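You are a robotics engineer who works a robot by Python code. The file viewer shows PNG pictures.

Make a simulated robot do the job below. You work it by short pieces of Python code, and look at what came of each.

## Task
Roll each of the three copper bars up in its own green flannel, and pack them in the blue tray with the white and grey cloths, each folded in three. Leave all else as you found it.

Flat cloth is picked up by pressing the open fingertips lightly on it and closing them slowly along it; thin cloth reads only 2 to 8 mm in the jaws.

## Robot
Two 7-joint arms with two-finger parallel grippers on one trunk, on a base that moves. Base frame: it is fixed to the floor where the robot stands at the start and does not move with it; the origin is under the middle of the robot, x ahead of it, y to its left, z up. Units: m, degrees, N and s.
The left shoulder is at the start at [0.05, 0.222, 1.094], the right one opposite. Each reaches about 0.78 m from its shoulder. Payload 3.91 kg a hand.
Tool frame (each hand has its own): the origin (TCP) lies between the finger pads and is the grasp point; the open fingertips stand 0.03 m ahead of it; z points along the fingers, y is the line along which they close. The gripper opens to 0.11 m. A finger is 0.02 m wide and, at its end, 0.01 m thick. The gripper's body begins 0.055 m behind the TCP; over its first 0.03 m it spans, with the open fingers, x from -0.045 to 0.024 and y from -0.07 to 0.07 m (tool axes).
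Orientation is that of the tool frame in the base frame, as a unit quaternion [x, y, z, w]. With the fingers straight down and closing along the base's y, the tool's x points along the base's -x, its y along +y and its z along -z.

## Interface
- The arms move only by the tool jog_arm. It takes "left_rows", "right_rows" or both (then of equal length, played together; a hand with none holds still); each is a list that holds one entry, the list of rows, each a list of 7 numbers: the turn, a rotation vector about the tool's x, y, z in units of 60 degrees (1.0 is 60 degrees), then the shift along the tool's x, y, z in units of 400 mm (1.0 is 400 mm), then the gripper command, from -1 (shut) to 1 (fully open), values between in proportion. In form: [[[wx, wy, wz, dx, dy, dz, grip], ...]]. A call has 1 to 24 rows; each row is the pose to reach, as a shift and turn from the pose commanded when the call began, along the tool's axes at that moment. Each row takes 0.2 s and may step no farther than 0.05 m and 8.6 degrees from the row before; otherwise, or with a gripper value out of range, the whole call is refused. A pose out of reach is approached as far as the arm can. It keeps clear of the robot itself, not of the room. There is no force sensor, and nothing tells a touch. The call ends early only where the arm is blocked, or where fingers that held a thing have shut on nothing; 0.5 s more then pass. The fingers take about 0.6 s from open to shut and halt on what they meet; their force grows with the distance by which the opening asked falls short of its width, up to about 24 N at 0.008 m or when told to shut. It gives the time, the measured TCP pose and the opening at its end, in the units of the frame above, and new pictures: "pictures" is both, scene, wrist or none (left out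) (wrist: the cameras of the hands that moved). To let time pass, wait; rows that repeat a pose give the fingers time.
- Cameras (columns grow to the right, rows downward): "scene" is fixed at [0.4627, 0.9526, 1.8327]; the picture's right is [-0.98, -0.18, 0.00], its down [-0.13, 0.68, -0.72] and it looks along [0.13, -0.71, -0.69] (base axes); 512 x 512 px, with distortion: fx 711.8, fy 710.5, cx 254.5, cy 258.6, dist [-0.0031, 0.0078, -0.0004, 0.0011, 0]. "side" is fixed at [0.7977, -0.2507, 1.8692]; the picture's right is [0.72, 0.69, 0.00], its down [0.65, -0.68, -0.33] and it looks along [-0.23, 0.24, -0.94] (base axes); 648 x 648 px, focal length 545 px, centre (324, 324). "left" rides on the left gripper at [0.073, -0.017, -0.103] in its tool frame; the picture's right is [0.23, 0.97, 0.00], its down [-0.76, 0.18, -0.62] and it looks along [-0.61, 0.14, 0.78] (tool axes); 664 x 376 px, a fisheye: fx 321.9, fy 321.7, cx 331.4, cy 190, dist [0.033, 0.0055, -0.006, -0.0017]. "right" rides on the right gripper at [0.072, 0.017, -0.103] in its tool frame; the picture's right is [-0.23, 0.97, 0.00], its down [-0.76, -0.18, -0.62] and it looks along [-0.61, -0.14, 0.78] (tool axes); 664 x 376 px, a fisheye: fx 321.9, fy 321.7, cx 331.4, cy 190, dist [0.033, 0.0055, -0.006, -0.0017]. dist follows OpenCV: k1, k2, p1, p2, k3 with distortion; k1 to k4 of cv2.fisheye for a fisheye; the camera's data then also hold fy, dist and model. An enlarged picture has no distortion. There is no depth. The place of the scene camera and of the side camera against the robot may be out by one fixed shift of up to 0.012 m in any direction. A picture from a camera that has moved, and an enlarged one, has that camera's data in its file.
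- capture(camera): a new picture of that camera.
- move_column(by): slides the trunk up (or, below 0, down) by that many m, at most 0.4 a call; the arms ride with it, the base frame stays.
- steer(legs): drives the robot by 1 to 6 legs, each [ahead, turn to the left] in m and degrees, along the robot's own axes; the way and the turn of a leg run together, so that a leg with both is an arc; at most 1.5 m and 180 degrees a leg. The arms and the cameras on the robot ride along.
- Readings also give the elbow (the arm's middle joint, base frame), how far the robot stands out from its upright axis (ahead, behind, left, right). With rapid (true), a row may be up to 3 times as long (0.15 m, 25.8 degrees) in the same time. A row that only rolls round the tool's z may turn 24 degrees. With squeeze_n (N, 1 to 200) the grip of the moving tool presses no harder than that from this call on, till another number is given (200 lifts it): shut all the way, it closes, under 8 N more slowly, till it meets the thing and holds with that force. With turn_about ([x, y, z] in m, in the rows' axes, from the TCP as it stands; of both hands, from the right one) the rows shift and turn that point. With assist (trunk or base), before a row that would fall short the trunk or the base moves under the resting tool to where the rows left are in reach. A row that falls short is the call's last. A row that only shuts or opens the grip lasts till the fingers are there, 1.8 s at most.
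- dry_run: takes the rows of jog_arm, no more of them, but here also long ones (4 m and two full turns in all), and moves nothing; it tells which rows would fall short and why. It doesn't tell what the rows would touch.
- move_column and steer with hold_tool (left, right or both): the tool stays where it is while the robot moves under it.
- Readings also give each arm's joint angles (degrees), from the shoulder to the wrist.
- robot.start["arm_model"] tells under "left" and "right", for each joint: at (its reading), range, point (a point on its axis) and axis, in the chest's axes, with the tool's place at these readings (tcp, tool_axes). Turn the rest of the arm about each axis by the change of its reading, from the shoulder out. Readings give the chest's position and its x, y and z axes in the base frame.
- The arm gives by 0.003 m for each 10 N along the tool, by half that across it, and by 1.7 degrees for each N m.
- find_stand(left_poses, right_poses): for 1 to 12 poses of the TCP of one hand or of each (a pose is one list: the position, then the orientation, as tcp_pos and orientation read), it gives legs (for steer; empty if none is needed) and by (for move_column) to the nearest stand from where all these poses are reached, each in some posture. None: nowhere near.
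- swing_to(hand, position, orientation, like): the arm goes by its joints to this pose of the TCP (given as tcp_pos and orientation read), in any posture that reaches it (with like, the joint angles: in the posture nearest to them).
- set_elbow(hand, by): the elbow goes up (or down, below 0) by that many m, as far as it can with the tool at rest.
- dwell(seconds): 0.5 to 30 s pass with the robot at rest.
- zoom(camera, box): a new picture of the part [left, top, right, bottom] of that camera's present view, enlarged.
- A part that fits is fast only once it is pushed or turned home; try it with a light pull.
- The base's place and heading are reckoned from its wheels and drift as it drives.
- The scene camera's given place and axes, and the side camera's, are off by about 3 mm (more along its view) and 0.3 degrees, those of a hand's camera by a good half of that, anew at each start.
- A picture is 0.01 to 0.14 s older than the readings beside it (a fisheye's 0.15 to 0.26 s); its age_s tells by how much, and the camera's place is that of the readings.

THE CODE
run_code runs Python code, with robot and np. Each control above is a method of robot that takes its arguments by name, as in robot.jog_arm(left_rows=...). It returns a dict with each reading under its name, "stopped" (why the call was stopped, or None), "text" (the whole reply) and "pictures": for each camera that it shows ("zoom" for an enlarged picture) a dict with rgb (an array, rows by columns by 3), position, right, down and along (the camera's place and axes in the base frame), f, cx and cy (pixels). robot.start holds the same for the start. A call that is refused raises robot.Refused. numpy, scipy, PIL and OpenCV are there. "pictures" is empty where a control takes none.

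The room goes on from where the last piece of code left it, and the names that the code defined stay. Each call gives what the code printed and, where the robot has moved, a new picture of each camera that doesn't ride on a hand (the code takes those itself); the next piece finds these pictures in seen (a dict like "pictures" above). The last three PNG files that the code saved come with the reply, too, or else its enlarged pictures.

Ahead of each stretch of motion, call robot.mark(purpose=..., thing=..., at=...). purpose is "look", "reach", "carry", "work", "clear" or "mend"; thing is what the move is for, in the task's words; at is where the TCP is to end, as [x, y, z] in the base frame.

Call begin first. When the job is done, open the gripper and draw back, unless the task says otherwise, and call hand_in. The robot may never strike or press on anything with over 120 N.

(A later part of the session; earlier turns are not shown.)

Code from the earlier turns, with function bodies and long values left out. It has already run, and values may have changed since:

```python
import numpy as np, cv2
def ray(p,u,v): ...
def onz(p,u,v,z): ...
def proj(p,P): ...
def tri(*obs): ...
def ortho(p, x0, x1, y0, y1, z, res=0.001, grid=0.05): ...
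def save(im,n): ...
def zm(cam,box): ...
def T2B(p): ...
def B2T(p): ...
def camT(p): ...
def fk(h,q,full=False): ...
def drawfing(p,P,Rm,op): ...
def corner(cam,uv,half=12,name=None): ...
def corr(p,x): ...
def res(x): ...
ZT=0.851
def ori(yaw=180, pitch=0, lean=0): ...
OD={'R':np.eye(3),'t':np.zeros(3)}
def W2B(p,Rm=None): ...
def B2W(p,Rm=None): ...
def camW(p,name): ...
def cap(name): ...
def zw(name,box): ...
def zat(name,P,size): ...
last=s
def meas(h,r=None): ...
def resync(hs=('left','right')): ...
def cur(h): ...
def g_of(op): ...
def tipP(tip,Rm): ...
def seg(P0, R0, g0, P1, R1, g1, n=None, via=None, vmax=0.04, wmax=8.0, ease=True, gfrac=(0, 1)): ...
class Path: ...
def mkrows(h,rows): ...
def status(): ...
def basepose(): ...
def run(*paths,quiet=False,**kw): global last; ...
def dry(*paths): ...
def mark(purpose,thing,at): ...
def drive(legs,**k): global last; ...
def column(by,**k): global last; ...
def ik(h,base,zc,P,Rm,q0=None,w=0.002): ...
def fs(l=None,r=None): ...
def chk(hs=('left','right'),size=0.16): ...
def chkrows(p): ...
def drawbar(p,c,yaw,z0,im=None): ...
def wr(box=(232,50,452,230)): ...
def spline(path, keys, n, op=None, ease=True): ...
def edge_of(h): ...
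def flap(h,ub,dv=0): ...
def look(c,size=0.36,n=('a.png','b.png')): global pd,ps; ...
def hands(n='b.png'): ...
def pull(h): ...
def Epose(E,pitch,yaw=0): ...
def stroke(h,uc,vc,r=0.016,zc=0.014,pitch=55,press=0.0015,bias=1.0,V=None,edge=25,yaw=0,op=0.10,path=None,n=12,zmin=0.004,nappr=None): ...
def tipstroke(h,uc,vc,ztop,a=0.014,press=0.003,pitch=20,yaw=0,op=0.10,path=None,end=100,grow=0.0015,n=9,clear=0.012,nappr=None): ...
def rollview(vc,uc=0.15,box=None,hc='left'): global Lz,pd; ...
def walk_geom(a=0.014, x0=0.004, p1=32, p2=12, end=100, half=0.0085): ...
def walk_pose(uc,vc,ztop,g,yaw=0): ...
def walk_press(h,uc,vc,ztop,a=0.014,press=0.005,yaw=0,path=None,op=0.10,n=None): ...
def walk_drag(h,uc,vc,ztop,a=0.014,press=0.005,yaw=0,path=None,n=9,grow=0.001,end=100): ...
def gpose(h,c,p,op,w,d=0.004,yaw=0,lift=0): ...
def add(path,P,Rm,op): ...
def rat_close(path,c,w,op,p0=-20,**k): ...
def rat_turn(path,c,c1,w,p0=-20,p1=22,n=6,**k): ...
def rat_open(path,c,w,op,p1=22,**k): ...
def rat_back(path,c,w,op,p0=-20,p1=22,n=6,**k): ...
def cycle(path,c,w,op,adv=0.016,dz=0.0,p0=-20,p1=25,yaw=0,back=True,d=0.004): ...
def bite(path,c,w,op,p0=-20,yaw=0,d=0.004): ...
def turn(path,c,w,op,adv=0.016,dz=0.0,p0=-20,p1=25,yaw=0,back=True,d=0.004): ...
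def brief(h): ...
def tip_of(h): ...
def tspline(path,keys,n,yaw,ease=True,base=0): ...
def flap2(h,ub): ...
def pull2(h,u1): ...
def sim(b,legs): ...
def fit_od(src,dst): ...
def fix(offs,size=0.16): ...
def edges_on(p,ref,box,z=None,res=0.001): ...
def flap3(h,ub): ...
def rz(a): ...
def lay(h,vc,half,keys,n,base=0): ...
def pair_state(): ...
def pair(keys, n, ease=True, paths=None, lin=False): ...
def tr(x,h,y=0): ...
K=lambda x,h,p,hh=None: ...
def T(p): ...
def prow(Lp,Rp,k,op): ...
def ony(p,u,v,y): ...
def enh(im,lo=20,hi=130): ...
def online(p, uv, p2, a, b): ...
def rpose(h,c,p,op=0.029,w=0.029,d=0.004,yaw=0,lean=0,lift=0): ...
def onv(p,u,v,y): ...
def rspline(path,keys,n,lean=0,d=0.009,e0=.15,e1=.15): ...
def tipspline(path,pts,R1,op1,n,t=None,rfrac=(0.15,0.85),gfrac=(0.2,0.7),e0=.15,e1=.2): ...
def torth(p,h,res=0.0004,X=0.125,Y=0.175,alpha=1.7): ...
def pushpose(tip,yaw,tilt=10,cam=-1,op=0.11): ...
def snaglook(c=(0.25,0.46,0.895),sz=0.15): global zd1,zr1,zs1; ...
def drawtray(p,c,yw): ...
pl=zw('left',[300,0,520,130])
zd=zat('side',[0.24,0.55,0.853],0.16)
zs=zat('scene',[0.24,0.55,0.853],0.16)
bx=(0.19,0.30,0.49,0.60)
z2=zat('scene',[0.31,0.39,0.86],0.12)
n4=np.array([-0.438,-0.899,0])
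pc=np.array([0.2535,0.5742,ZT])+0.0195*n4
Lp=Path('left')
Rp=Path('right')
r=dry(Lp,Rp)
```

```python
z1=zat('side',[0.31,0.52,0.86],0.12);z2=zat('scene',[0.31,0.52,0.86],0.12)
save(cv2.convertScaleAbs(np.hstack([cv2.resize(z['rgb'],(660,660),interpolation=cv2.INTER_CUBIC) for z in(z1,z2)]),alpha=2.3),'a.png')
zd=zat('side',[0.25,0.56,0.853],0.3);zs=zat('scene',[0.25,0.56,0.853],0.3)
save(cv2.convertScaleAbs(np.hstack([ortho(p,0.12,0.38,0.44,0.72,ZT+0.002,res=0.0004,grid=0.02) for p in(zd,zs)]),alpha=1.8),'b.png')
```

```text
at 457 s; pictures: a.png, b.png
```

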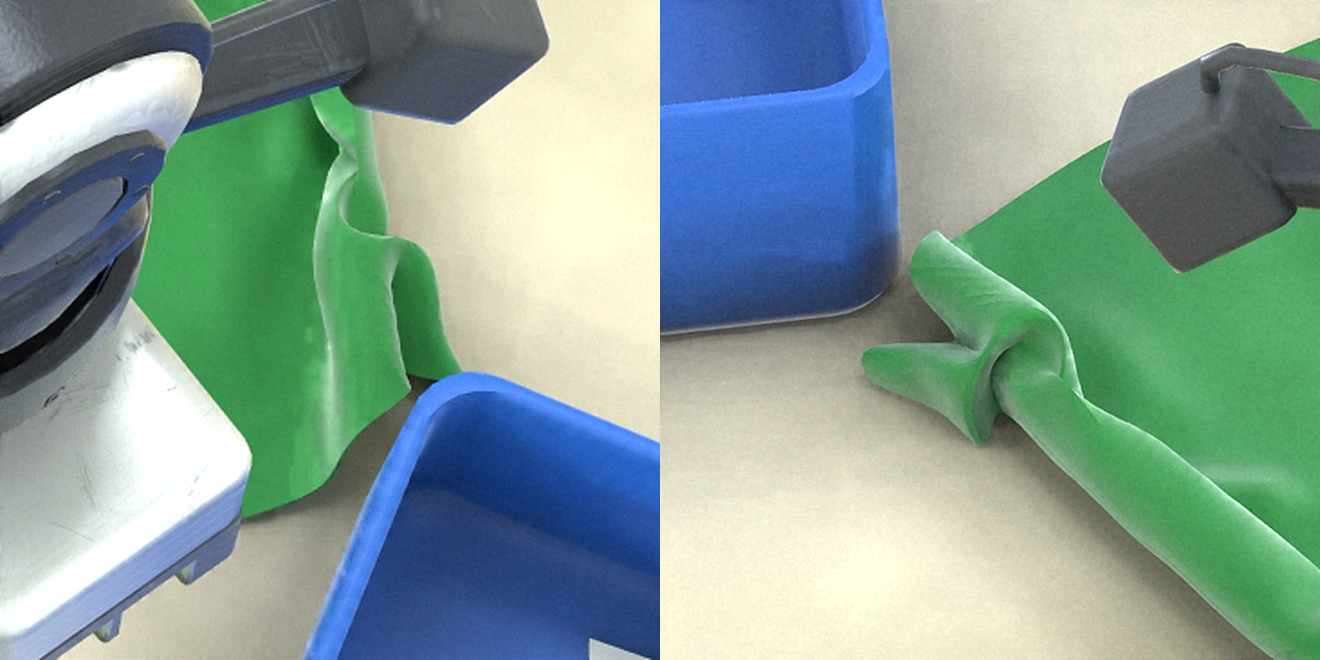

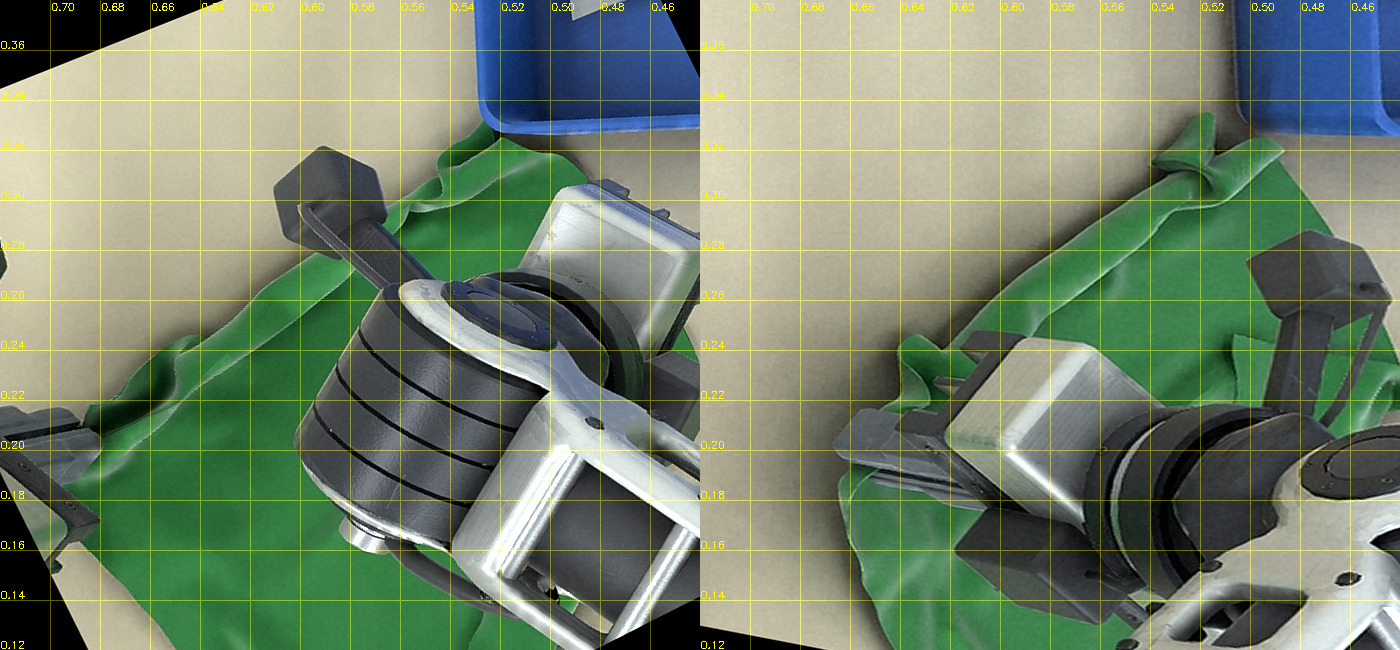

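```python
Lp=Path('left');tipspline(Lp,[[0.165,0.705,ZT+0.065]],ori(128,0),0,9)
Rp=Path('right');tipspline(Rp,[[0.285,0.54,ZT+0.065]],ori(-105,3,5),0.030,9,rfrac=(0.0,1))
print(chkrows(Lp),chkrows(Rp));r=dry(Lp,Rp)
if 'every row' in r['text']:
    mark('mend','green flannel of roll A',Rp.P);run(Lp,Rp)
pr=zw('right',[180,0,460,200]);zs=zat('scene',[0.29,0.56,0.86],0.14)
save(cv2.convertScaleAbs(np.hstack([pr['rgb'],cv2.resize(zs['rgb'],(664,664),interpolation=cv2.INTER_CUBIC)]),alpha=1.8),'a.png')
save(cv2.convertScaleAbs(np.hstack([ortho(p,0.23,0.35,0.50,0.62,ZT+0.002,res=0.0002,grid=0.01) for p in(pr,zs)]),alpha=1.8),'b.png')
```

```text
(np.float64(0.008), np.float64(3.4)) (np.float64(0.015), np.float64(2.7))
dry 9 rows: every row is in reach
left tcp [0.1653 0.7044 0.9463] err mm [ 0.3 -0.6  0.3] deg 0.4 open 0.0019 q [ 107   50 -104  108  -80   86    3]
right tcp [0.2834 0.5373 0.9459] err mm [-0.  -0.1  0.1] deg 0.3 open 0.0307 q [ 101   -2 -103   53  -72   80  -21]
t 459.4 base [-0.254   0.4834  0.8297] chest z 1.0959
at 459 s; pictures: scene, side, a.png, b.png
```

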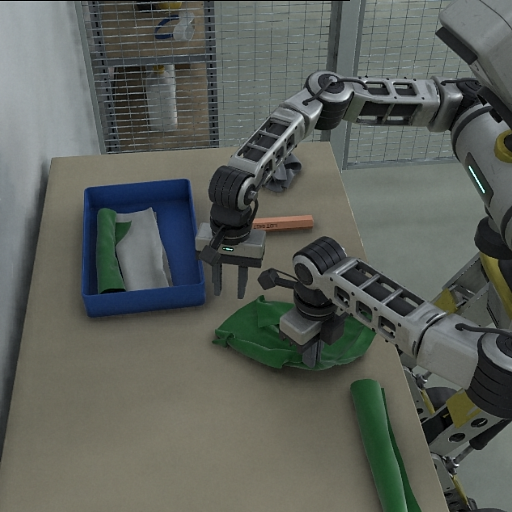

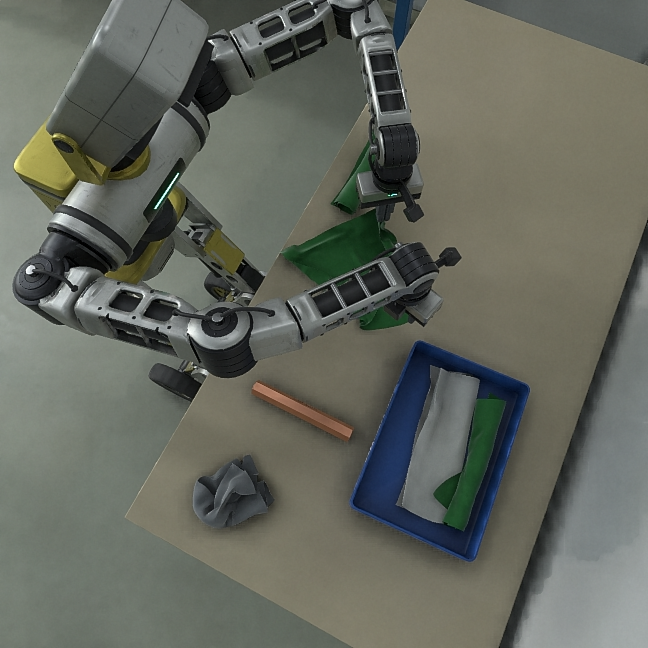

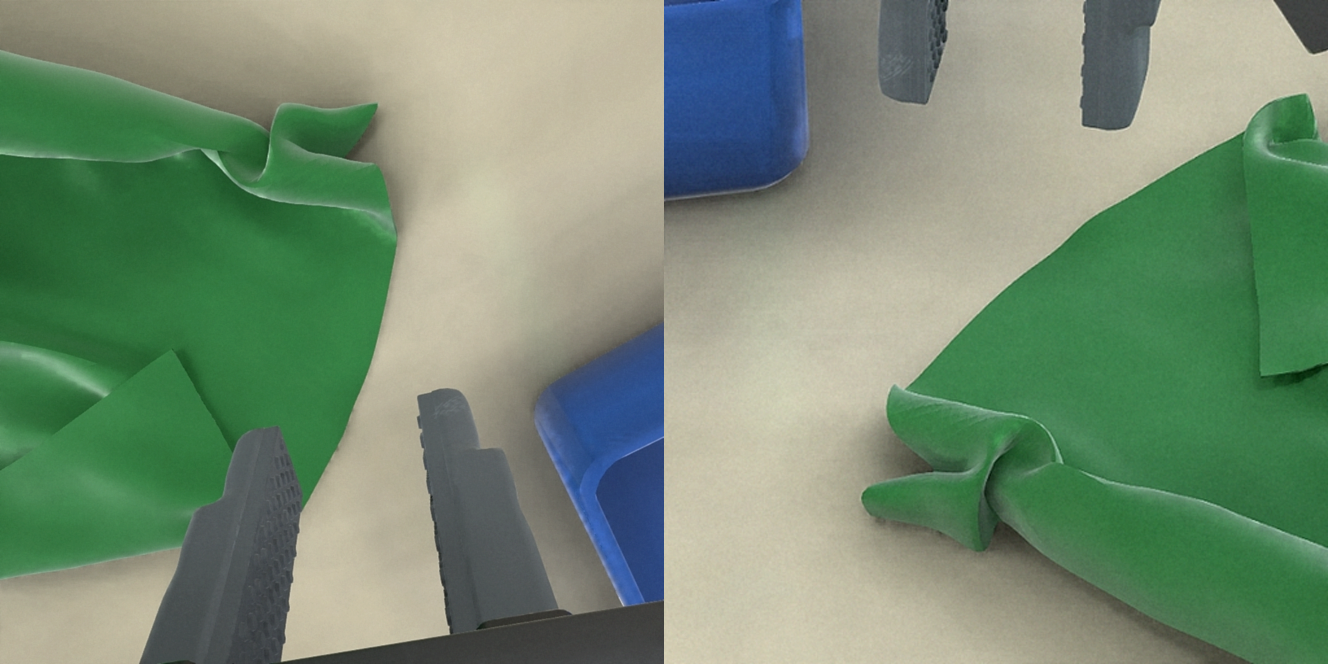

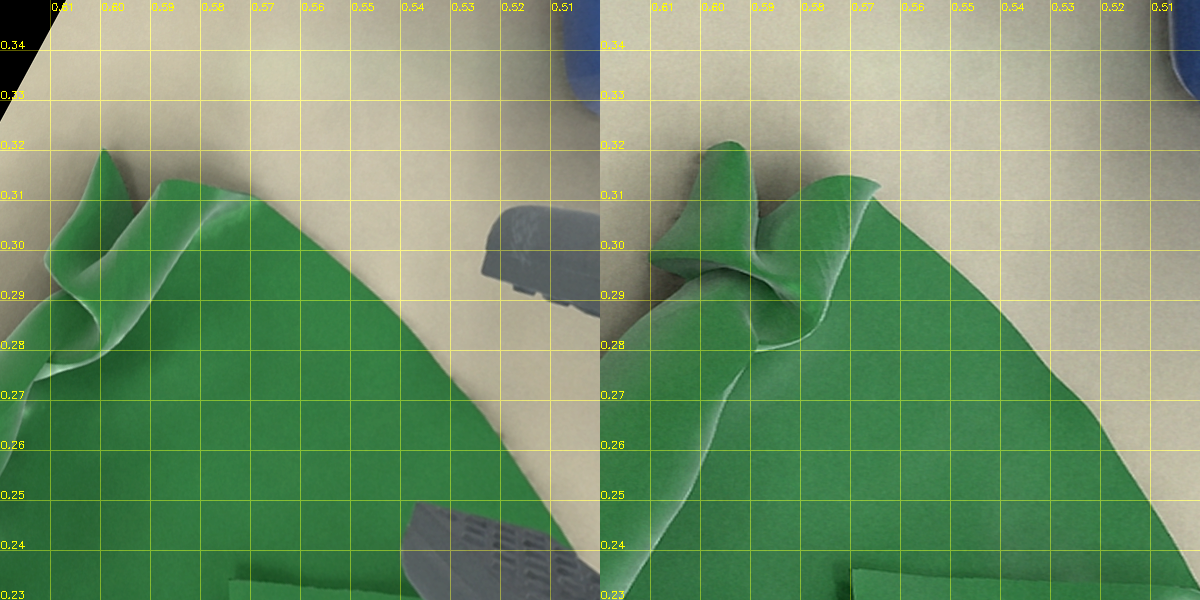

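```python
k=512/664
print('tip',tri((pr,376,104),(zs,(864-664)*k,497*k)))
print('crest',tri((pr,376,165),(zs,(893-664)*k,388*k)))
print('wing',tri((pr,283,104),(zs,(982-664)*k,550*k)))
b=basepose()
for ln in(0,5,10):
    Rm=ori(-90,0,ln);print(ln,ik('right',b,1.096,tipP([0.315,0.60,ZT],Rm),Rm,last['right_joint angles'])[:3])
for nm,h,tp,Rm in[('L','left',[0.30,0.67,ZT+.28],ori(90,38)),('R','right',[0.30,0.44,ZT+.28],ori(-90,38)),('L','left',[0.055,0.67,ZT+.013],ori(90,15)),('R','right',[0.055,0.44,ZT+.013],ori(-90,15))]:
    print(nm,*ik(h,b,1.096,tipP(tp,Rm),Rm))
```

```text
tip (array([0.3206, 0.5993, 0.8594]), [0.0007209984797229397, 0.0007209984797228795])
crest (array([0.3139, 0.5884, 0.88  ]), [0.00012808595654853925, 0.00012808595654853705])
wing (array([0.2985, 0.611 , 0.8538]), [0.0003044175210809992, 0.00030441752108089466])
0 (array([ 87, -21, -90,  22, -92,  85, -46]), np.float64(25.2), np.float64(3.0))
5 (array([ 87, -21, -90,  20, -88,  82, -49]), np.float64(16.7), np.float64(2.0))
10 (array([ 87, -21, -91,  17, -84,  80, -52]), np.float64(8.8), np.float64(1.0))
L [ 108   39  -75   94 -104   93  -38] 0.0 0.0 [0.28 0.4  0.08] [0.42 0.18 0.21]
R [ 114   19  -82   86 -104   93  -24] 0.0 0.0 [ 0.31 -0.3   0.12] [ 0.42 -0.05  0.21]
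L [  73   57  -77  142 -110   94   -9] 14.1 1.6 [ 0.22  0.46 -0.05] [ 0.27  0.18 -0.02]
R [  87   24  -92  134 -108   94   20] 0.0 0.0 [ 0.33 -0.32 -0.01] [ 0.25 -0.05 -0.02]
at 459 s; pictures: none, as the robot has not moved
```

```python
for hd in(9,12,15):
    b=np.array([-0.254,0.4834,hd]);print('heading',hd)
    for nm,h,tp,Rm in[('K3','right',[0.318,0.60,ZT],ori(-70,0,0)),('hold','left',[0.165,0.705,ZT+.065],ori(128)),('endL','left',[0.055,0.67,ZT+.013],ori(90,15)),('endR','right',[0.055,0.44,ZT+.013],ori(-90,12)),('farL','left',[0.29,0.66,ZT],ori(90)),('farR','right',[0.29,0.45,ZT],ori(-90)),('rat','right',[0.08,0.555,ZT+.01],ori(-90,25)),('grey','right',[0.15,0.10,ZT],ori(-90)),('greyR','right',[0.225,0.57,ZT],ori(-90)),('greyL','left',[0.225,0.80,ZT],ori(90)),('Cr','right',[0.082,0.775,ZT],ori(-90,0,15)),('Cl','left',[0.082,0.915,ZT],ori(90,0,-15))]:
        print('  ',nm,*ik(h,b,1.096,tipP(tp,Rm),Rm)[:3])
```

```text
heading 9
   K3 [ 87 -21 -91   9 -90  87 -72] 1.2 0.1
   hold [ 90  39 -82 100 -89  98   0] 0.0 0.0
   endL [  79   49  -84  139 -111   92  -10] 0.0 0.0
   endR [  85   33  -90  138 -106   96   24] 0.0 0.0
   farL [ 87  14 -90  58 -92  88 -55] 0.0 0.0
   farR [ 86  24 -89  73 -93  89 -32] 0.0 0.0
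   rat [  92    6  -99  120 -113   95   34] 0.0 0.0
   grey [ 67  92 -72 111 -91  85 -61] 0.0 0.0
   greyR [ 87   8 -91  73 -92  88 -16] 0.0 0.0
   greyL [ 84  41 -85  80 -95  90 -60] 0.0 0.0
   Cr [ 85 -19 -91  66 -96  74   4] 0.0 0.0
   Cl [ 70  77 -73  98 -80  86 -80] 0.0 0.0
heading 12
   K3 [ 88  -8 -91  29 -91  88 -61] 0.0 0.0
   hold [ 90  34 -83  97 -89  97  -1] 0.0 0.0
   endL [  80   45  -85  137 -111   91  -11] 0.0 0.0
   endR [  84   36  -89  141 -106   97   26] 0.0 0.0
   farL [ 87   8 -90  52 -92  88 -58] 0.0 0.0
   farR [ 86  29 -88  77 -94  89 -29] 0.0 0.0
   rat [  92    9  -99  123 -113   96   36] 0.0 0.0
   grey [ 66  97 -73 113 -90  82 -62] 0.0 0.0
   greyR [ 87  12 -90  77 -93  88 -14] 0.0 0.0
   greyL [ 85  36 -86  76 -94  90 -62] 0.0 0.0
   Cr [ 85 -15 -91  69 -96  74   7] 0.0 0.0
   Cl [ 72  72 -74  95 -81  87 -80] 0.0 0.0
heading 15
   K3 [ 88   0 -91  39 -91  88 -56] 0.0 0.0
   hold [ 91  30 -84  94 -89  96  -3] 0.0 0.0
   endL [  81   41  -86  134 -110   90  -13] 0.0 0.0
   endR [  83   39  -88  142 -106   99   27] 3.4 0.4
   farL [ 88   2 -91  45 -91  88 -62] 0.0 0.0
   farR [ 85  34 -87  81 -94  90 -28] 0.0 0.0
   rat [  92   12  -99  125 -113   97   38] 0.0 0.0
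   grey [ 65 103 -74 115 -89  80 -63] 0.0 0.0
   greyR [ 86  17 -90  81 -93  89 -11] 0.0 0.0
   greyL [ 86  31 -87  72 -94  89 -64] 0.0 0.0
   Cr [ 85 -11 -91  73 -97  74  10] 0.0 0.0
   Cl [ 74  67 -75  92 -82  88 -80] 0.0 0.0
at 459 s; pictures: none, as the robot has not moved
```

```python
mark('mend','green flannel of roll A',cur('right')[0])
drive([[0,11.7]],hold_tool='both')
save(chk(),'a.png')
pr0=pr;pr=zw('right',[180,0,460,200]);zs=zat('scene',[0.29,0.56,0.86],0.14)
save(cv2.convertScaleAbs(np.hstack([ortho(p,0.23,0.35,0.50,0.62,ZT+0.002,res=0.0002,grid=0.01) for p in(pr0,pr,zs)]),alpha=1.8),'b.png')
```

```text
stopped None
left tcp [0.1675 0.7024 0.9464] err mm [0. 0. 0.] deg 0.0 open 0.0019 q [ 105   32 -102   95  -78   85   -3]
right tcp [0.2841 0.5342 0.9458] err mm [0. 0. 0.] deg 0.0 open 0.0307 q [ 105   18 -107   73  -73   77  -10]
t 462.2 base [-0.2552  0.4851 12.1297] chest z 1.0968
at 462 s; pictures: scene, side, a.png, b.png
```

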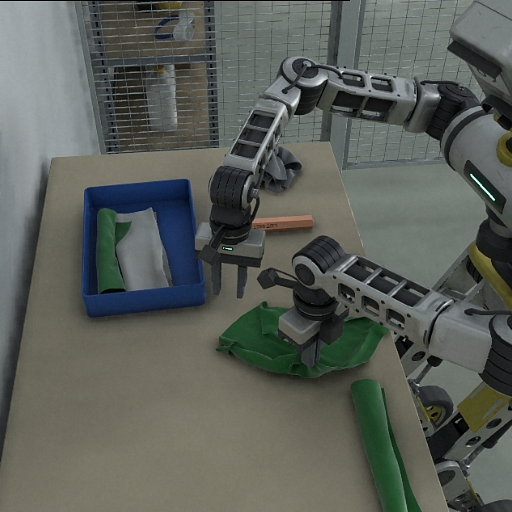

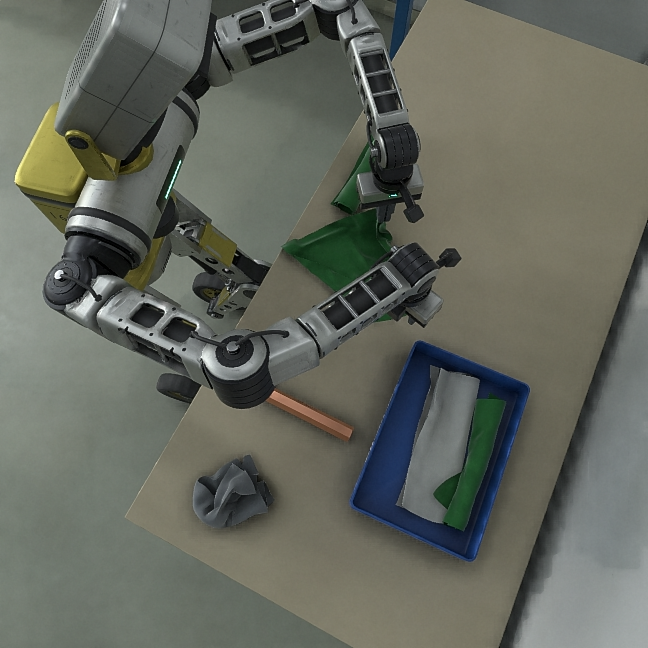

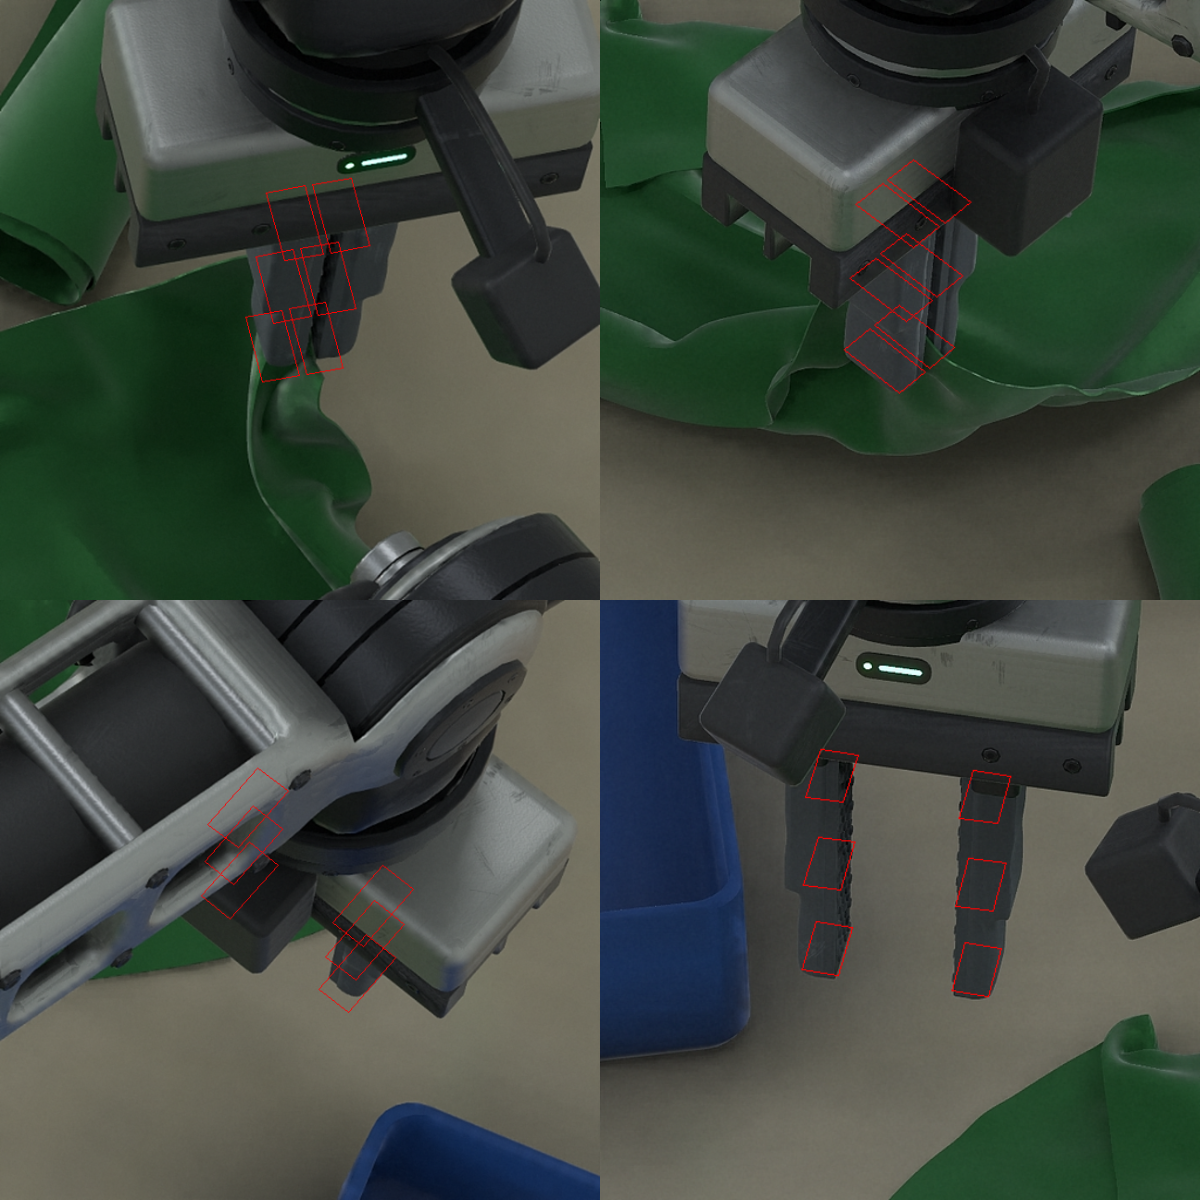

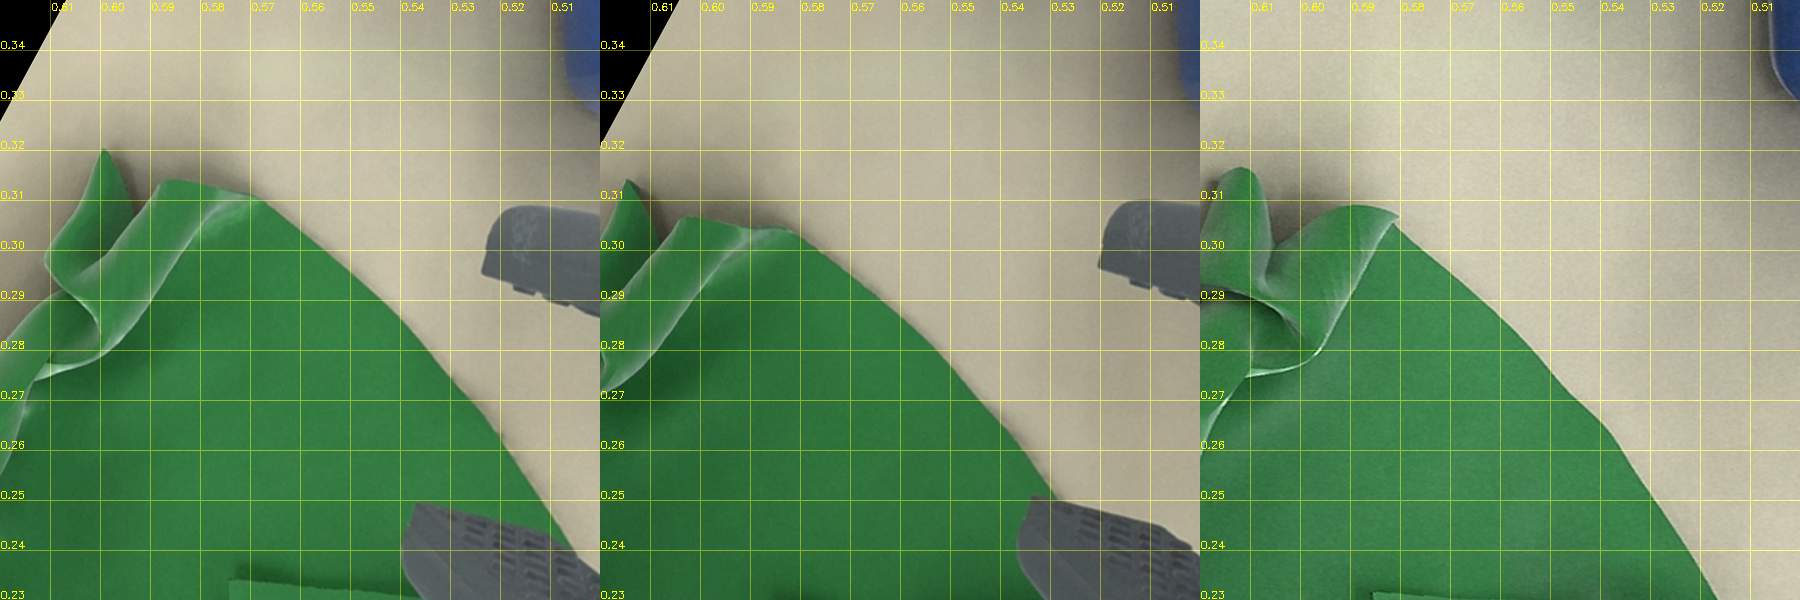

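```python
OD['t']=OD['t']+[-0.0005,0.0028,0]
pr=zw('right',[180,0,460,200]);zs=zat('scene',[0.30,0.60,0.86],0.12)
save(cv2.convertScaleAbs(np.hstack([ortho(p,0.25,0.35,0.56,0.66,0.859,res=0.0002,grid=0.01) for p in(pr,zs)]),alpha=1.8),'a.png')
pc=np.array([0.314,0.619,ZT])
Rp=Path('right');tipspline(Rp,[pc+[0,0,0.04],pc+[0,0,0.0]],ori(-90,0,2),0.021,11,rfrac=(0,0.7),e1=0.35);Rp.hold(1)
print(chkrows(Rp));r=dry(Rp)
```

```text
(np.float64(0.022), np.float64(4.1))
dry 12 rows: every row is in reach
at 462 s; pictures: scene, side, a.png
```

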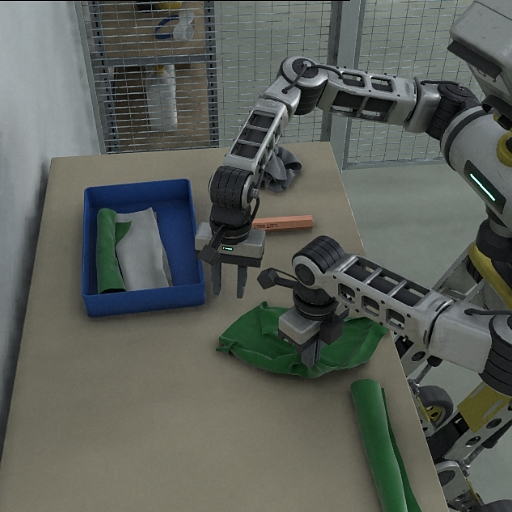

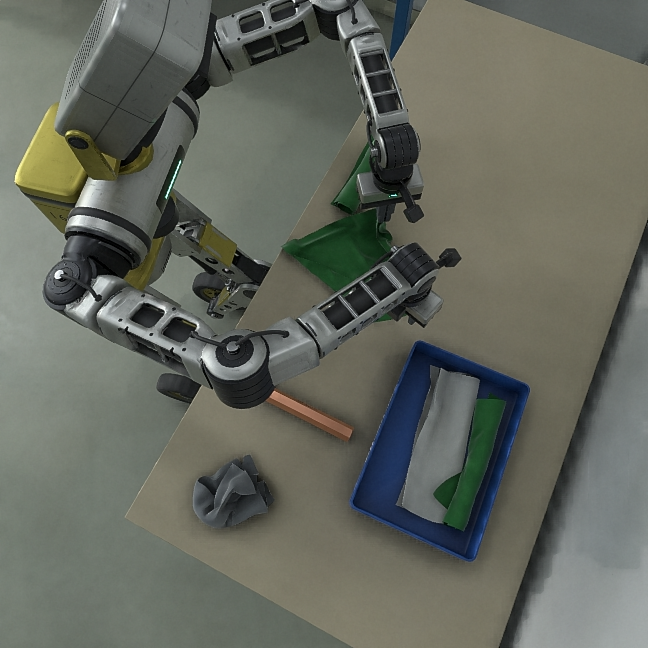

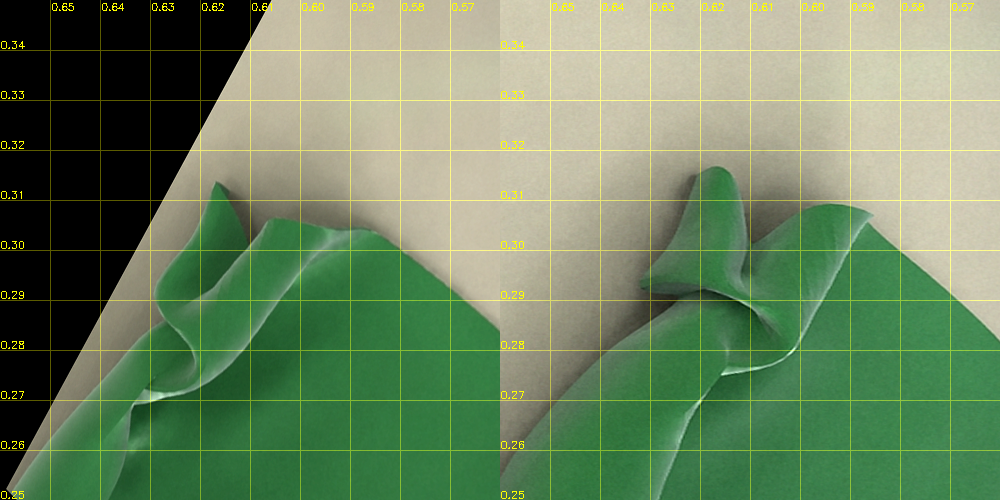

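```python
pc=np.array([0.3115,0.619,ZT])
Rp=Path('right');tipspline(Rp,[pc+[0.004,0,0.04],pc+[0,0,-0.0003]],ori(-90,0,2),0.022,11,rfrac=(0,0.7),e1=0.35);Rp.hold(1)
print(chkrows(Rp));r=dry(Rp)
if 'every row' in r['text']:
    mark('mend','green flannel of roll A',Rp.P);run(Rp,quiet=True);brief('right')
    zs=zat('scene',[0.30,0.61,0.86],0.10)
    save(cv2.convertScaleAbs(np.hstack([zm('right',[200,30,460,230])['rgb'],cv2.resize(zs['rgb'],(664,664),interpolation=cv2.INTER_CUBIC)]),alpha=1.7),'a.png')
```

```text
(np.float64(0.022), np.float64(4.1))
dry 12 rows: every row is in reach
right open 0.0236 err [ 0.2 -0.   2.3] q [  92   -8 -106   31  -74   82  -40]
at 465 s; pictures: scene, side, a.png
```

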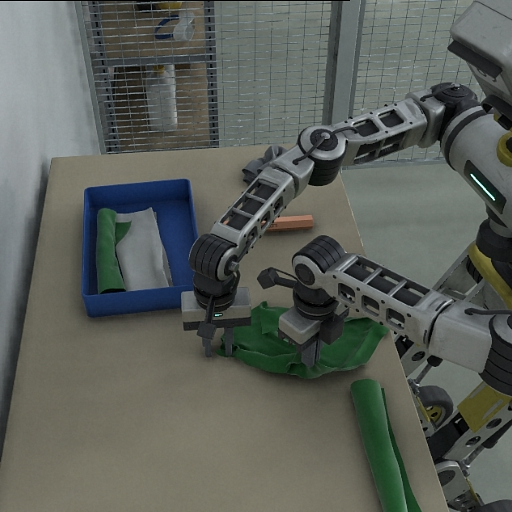

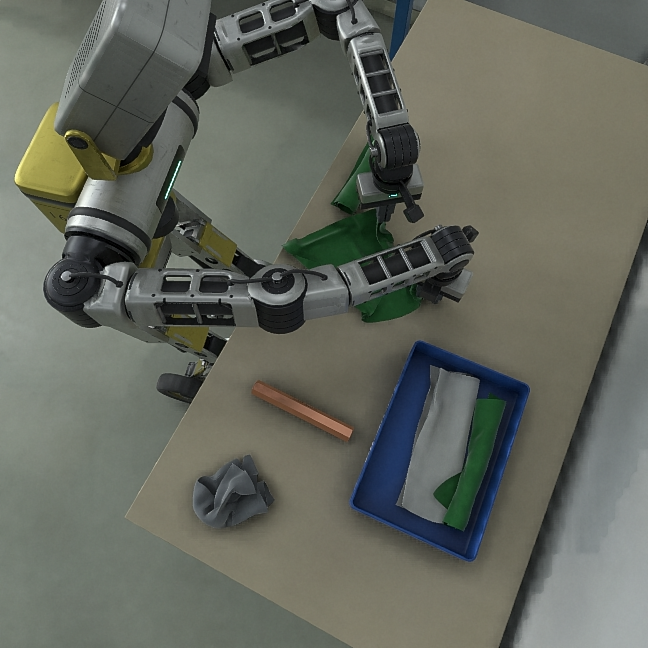

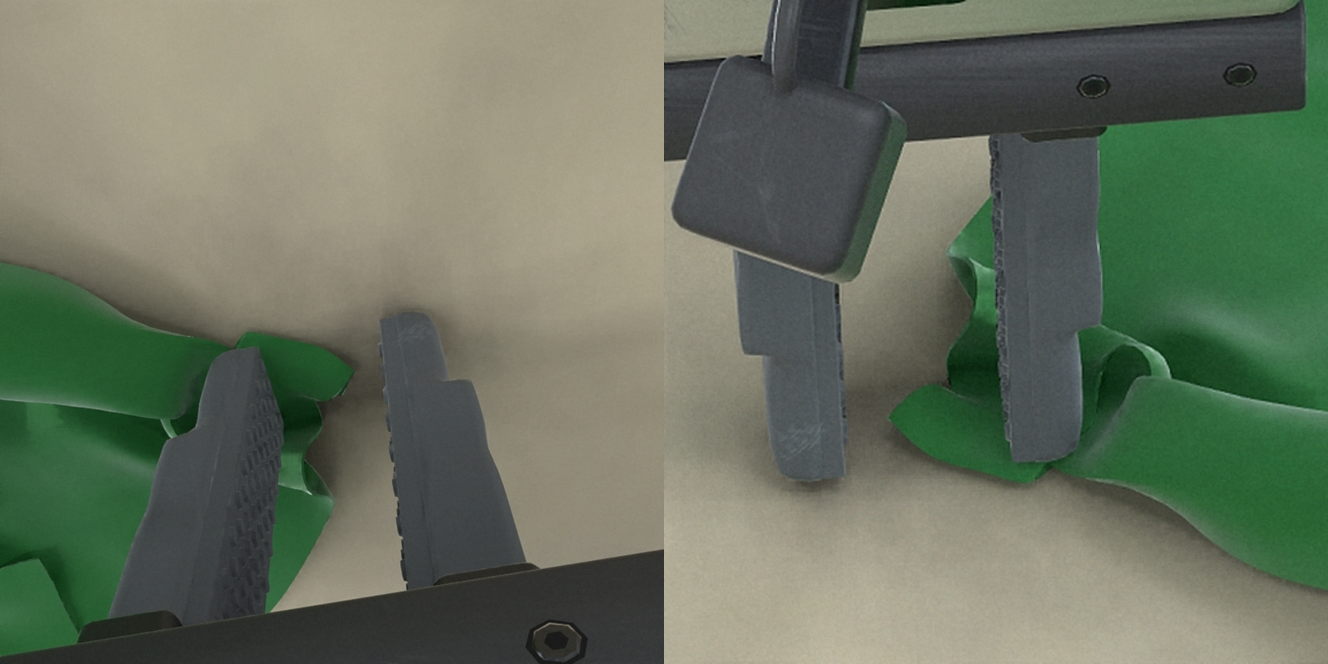

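```python
Rp=Path('right').by([-0.008,0,0.0005],op=0.004,n=6,ease=False).to(op=0,n=1).hold(1);run(Rp,quiet=True);brief('right')
zs=zat('scene',[0.30,0.61,0.86],0.10)
save(cv2.convertScaleAbs(np.hstack([zm('right',[200,30,460,230])['rgb'],cv2.resize(zs['rgb'],(664,664),interpolation=cv2.INTER_CUBIC)]),alpha=1.7),'a.png')
print(pair_state())
```

```text
right open 0.0015 err [0.4 0.2 1.7] q [  93   -6 -106   36  -74   81  -37]
[ 0.2352  0.6621  0.8838 57.7214  0.      0.0871]
at 467 s; pictures: scene, side, a.png
```

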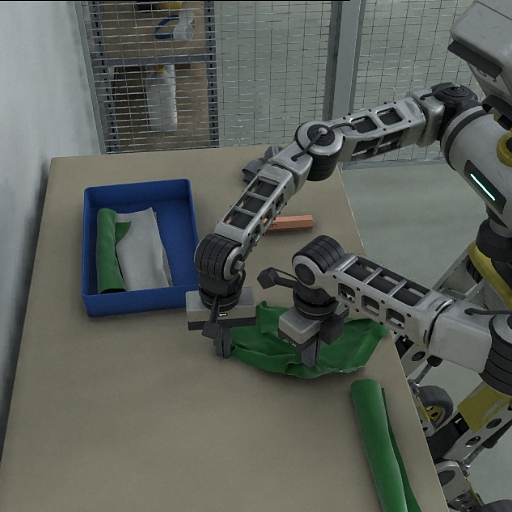

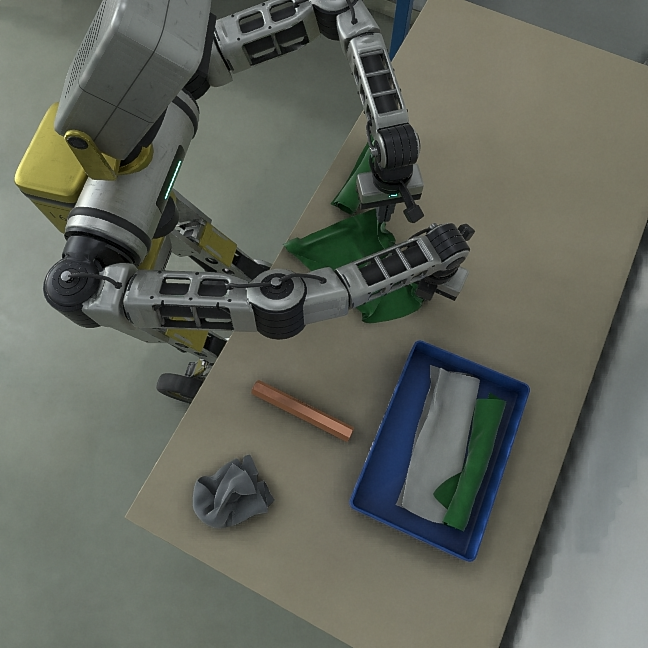

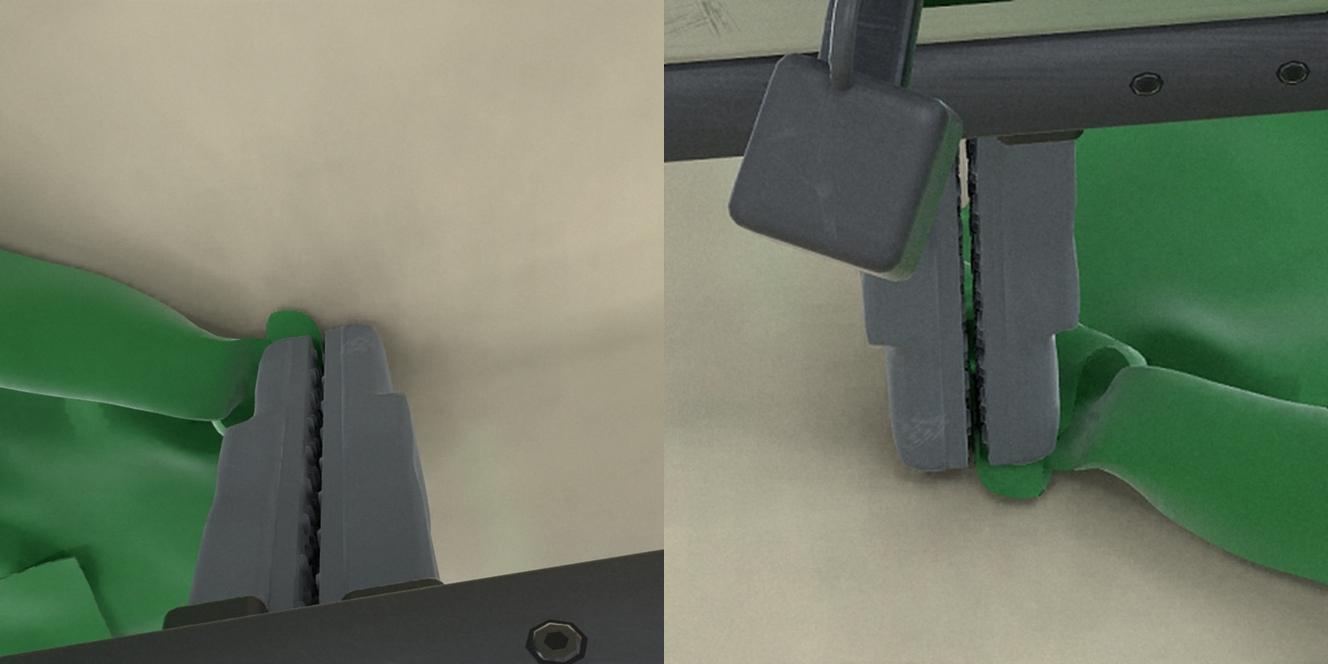

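```python
Lp=Path('left');tipspline(Lp,[[0.195,0.70,ZT+0.11],[0.25,0.668,ZT+0.19]],ori(90,25),0,14,rfrac=(0.05,1))
Rp=Path('right');tipspline(Rp,[[0.29,0.555,ZT+0.085],[0.255,0.462,ZT+0.19]],ori(-90,25),0,14,rfrac=(0.05,1))
print(chkrows(Lp),chkrows(Rp),[round(np.linalg.norm((a[0]+.03*a[1][:,2])-(b[0]+.03*b[1][:,2])),3) for a,b in zip(Lp.rows,Rp.rows)])
r=dry(Lp,Rp)
if 'every row' in r['text']:
    mark('mend','green flannel of roll A',Lp.P);run(Lp,Rp)
look([0.24,0.565,ZT+.12],0.36);hands()
```

```text
(np.float64(0.014), np.float64(6.1)) (np.float64(0.023), np.float64(3.4)) [np.float64(0.174), np.float64(0.172), np.float64(0.17), np.float64(0.17), np.float64(0.17), np.float64(0.172), np.float64(0.175), np.float64(0.178), np.float64(0.182), np.float64(0.187), np.float64(0.194), np.float64(0.2), np.float64(0.205), np.float64(0.206)]
dry 14 rows: every row is in reach
left tcp [0.2371 0.6675 1.0679] err mm [-0.2 -0.5 -0.3] deg 0.4 open 0.0019 q [113  27 -94  91 -89  80 -36]
right tcp [0.2428 0.4617 1.0684] err mm [ 0.4 -0.3  0.2] deg 0.3 open 0.0015 q [ 126   33 -107  103  -85   82  -11]
t 470.6 base [-0.2557  0.4879 12.1297] chest z 1.0978
at 471 s; pictures: scene, side, a.png, b.png
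```

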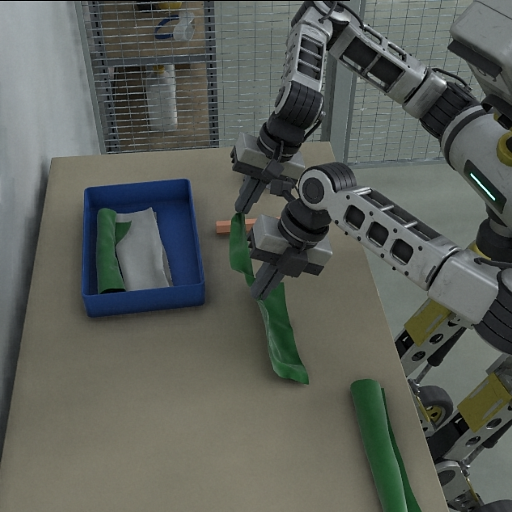

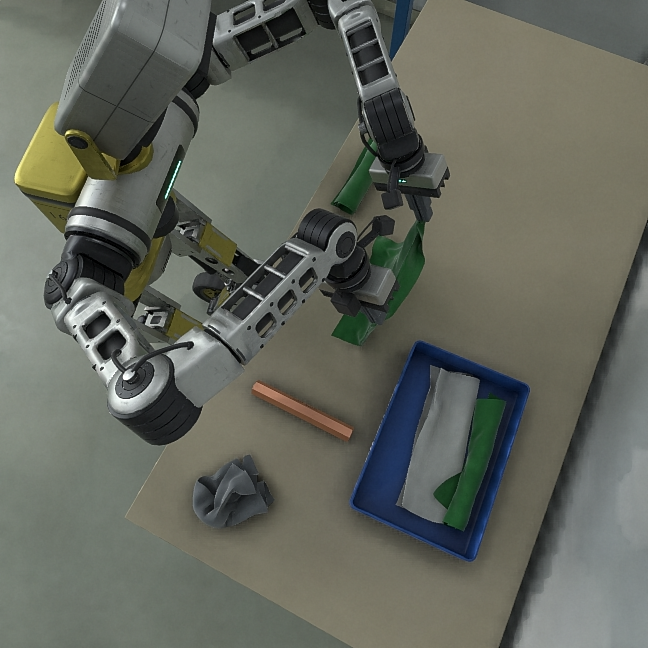

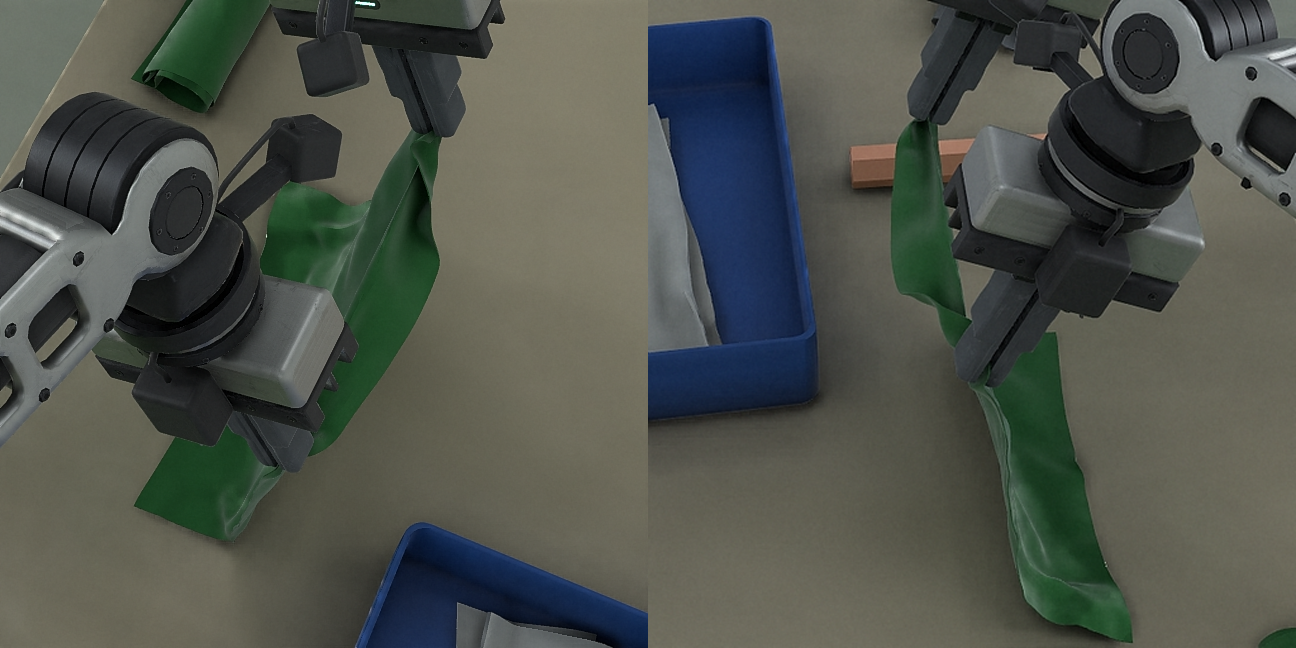

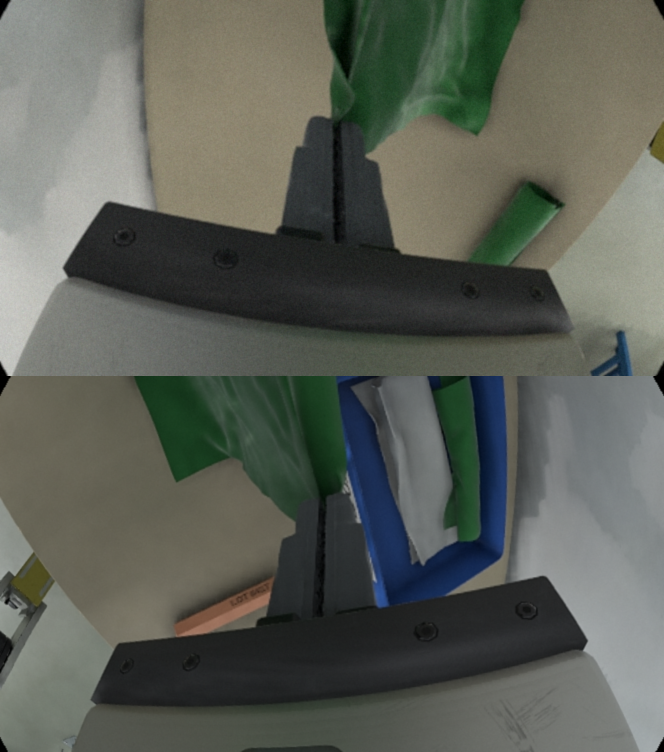

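```python
S=pair_state();print(S)
Lp,Rp=pair([(0,S),(1,[0.305,0.565,ZT+0.285,0,36,0.1135])],9)
print(chkrows(Lp),chkrows(Rp));r=dry(Lp,Rp)
if 'every row' in r['text']:
    mark('mend','green flannel of roll A',Lp.P);run(Lp,Rp)
look([0.30,0.565,ZT+.15],0.38);hands()
```

```text
[ 0.2525  0.565   1.041   1.3904 24.9935  0.103 ]
(np.float64(0.014), np.float64(1.5)) (np.float64(0.013), np.float64(1.5))
dry 9 rows: every row is in reach
left tcp [0.287  0.6755 1.1611] err mm [-0.3 -3.   0.8] deg 0.7 open 0.0022 q [119  22 -92  77 -90  78 -46]
right tcp [0.2875 0.4536 1.1606] err mm [0.1 2.1 0.3] deg 0.4 open 0.0015 q [ 132   32 -106   92  -88   84  -20]
t 472.8 base [-0.2557  0.4879 12.1297] chest z 1.0968
at 474 s; pictures: scene, side, a.png, b.png
```

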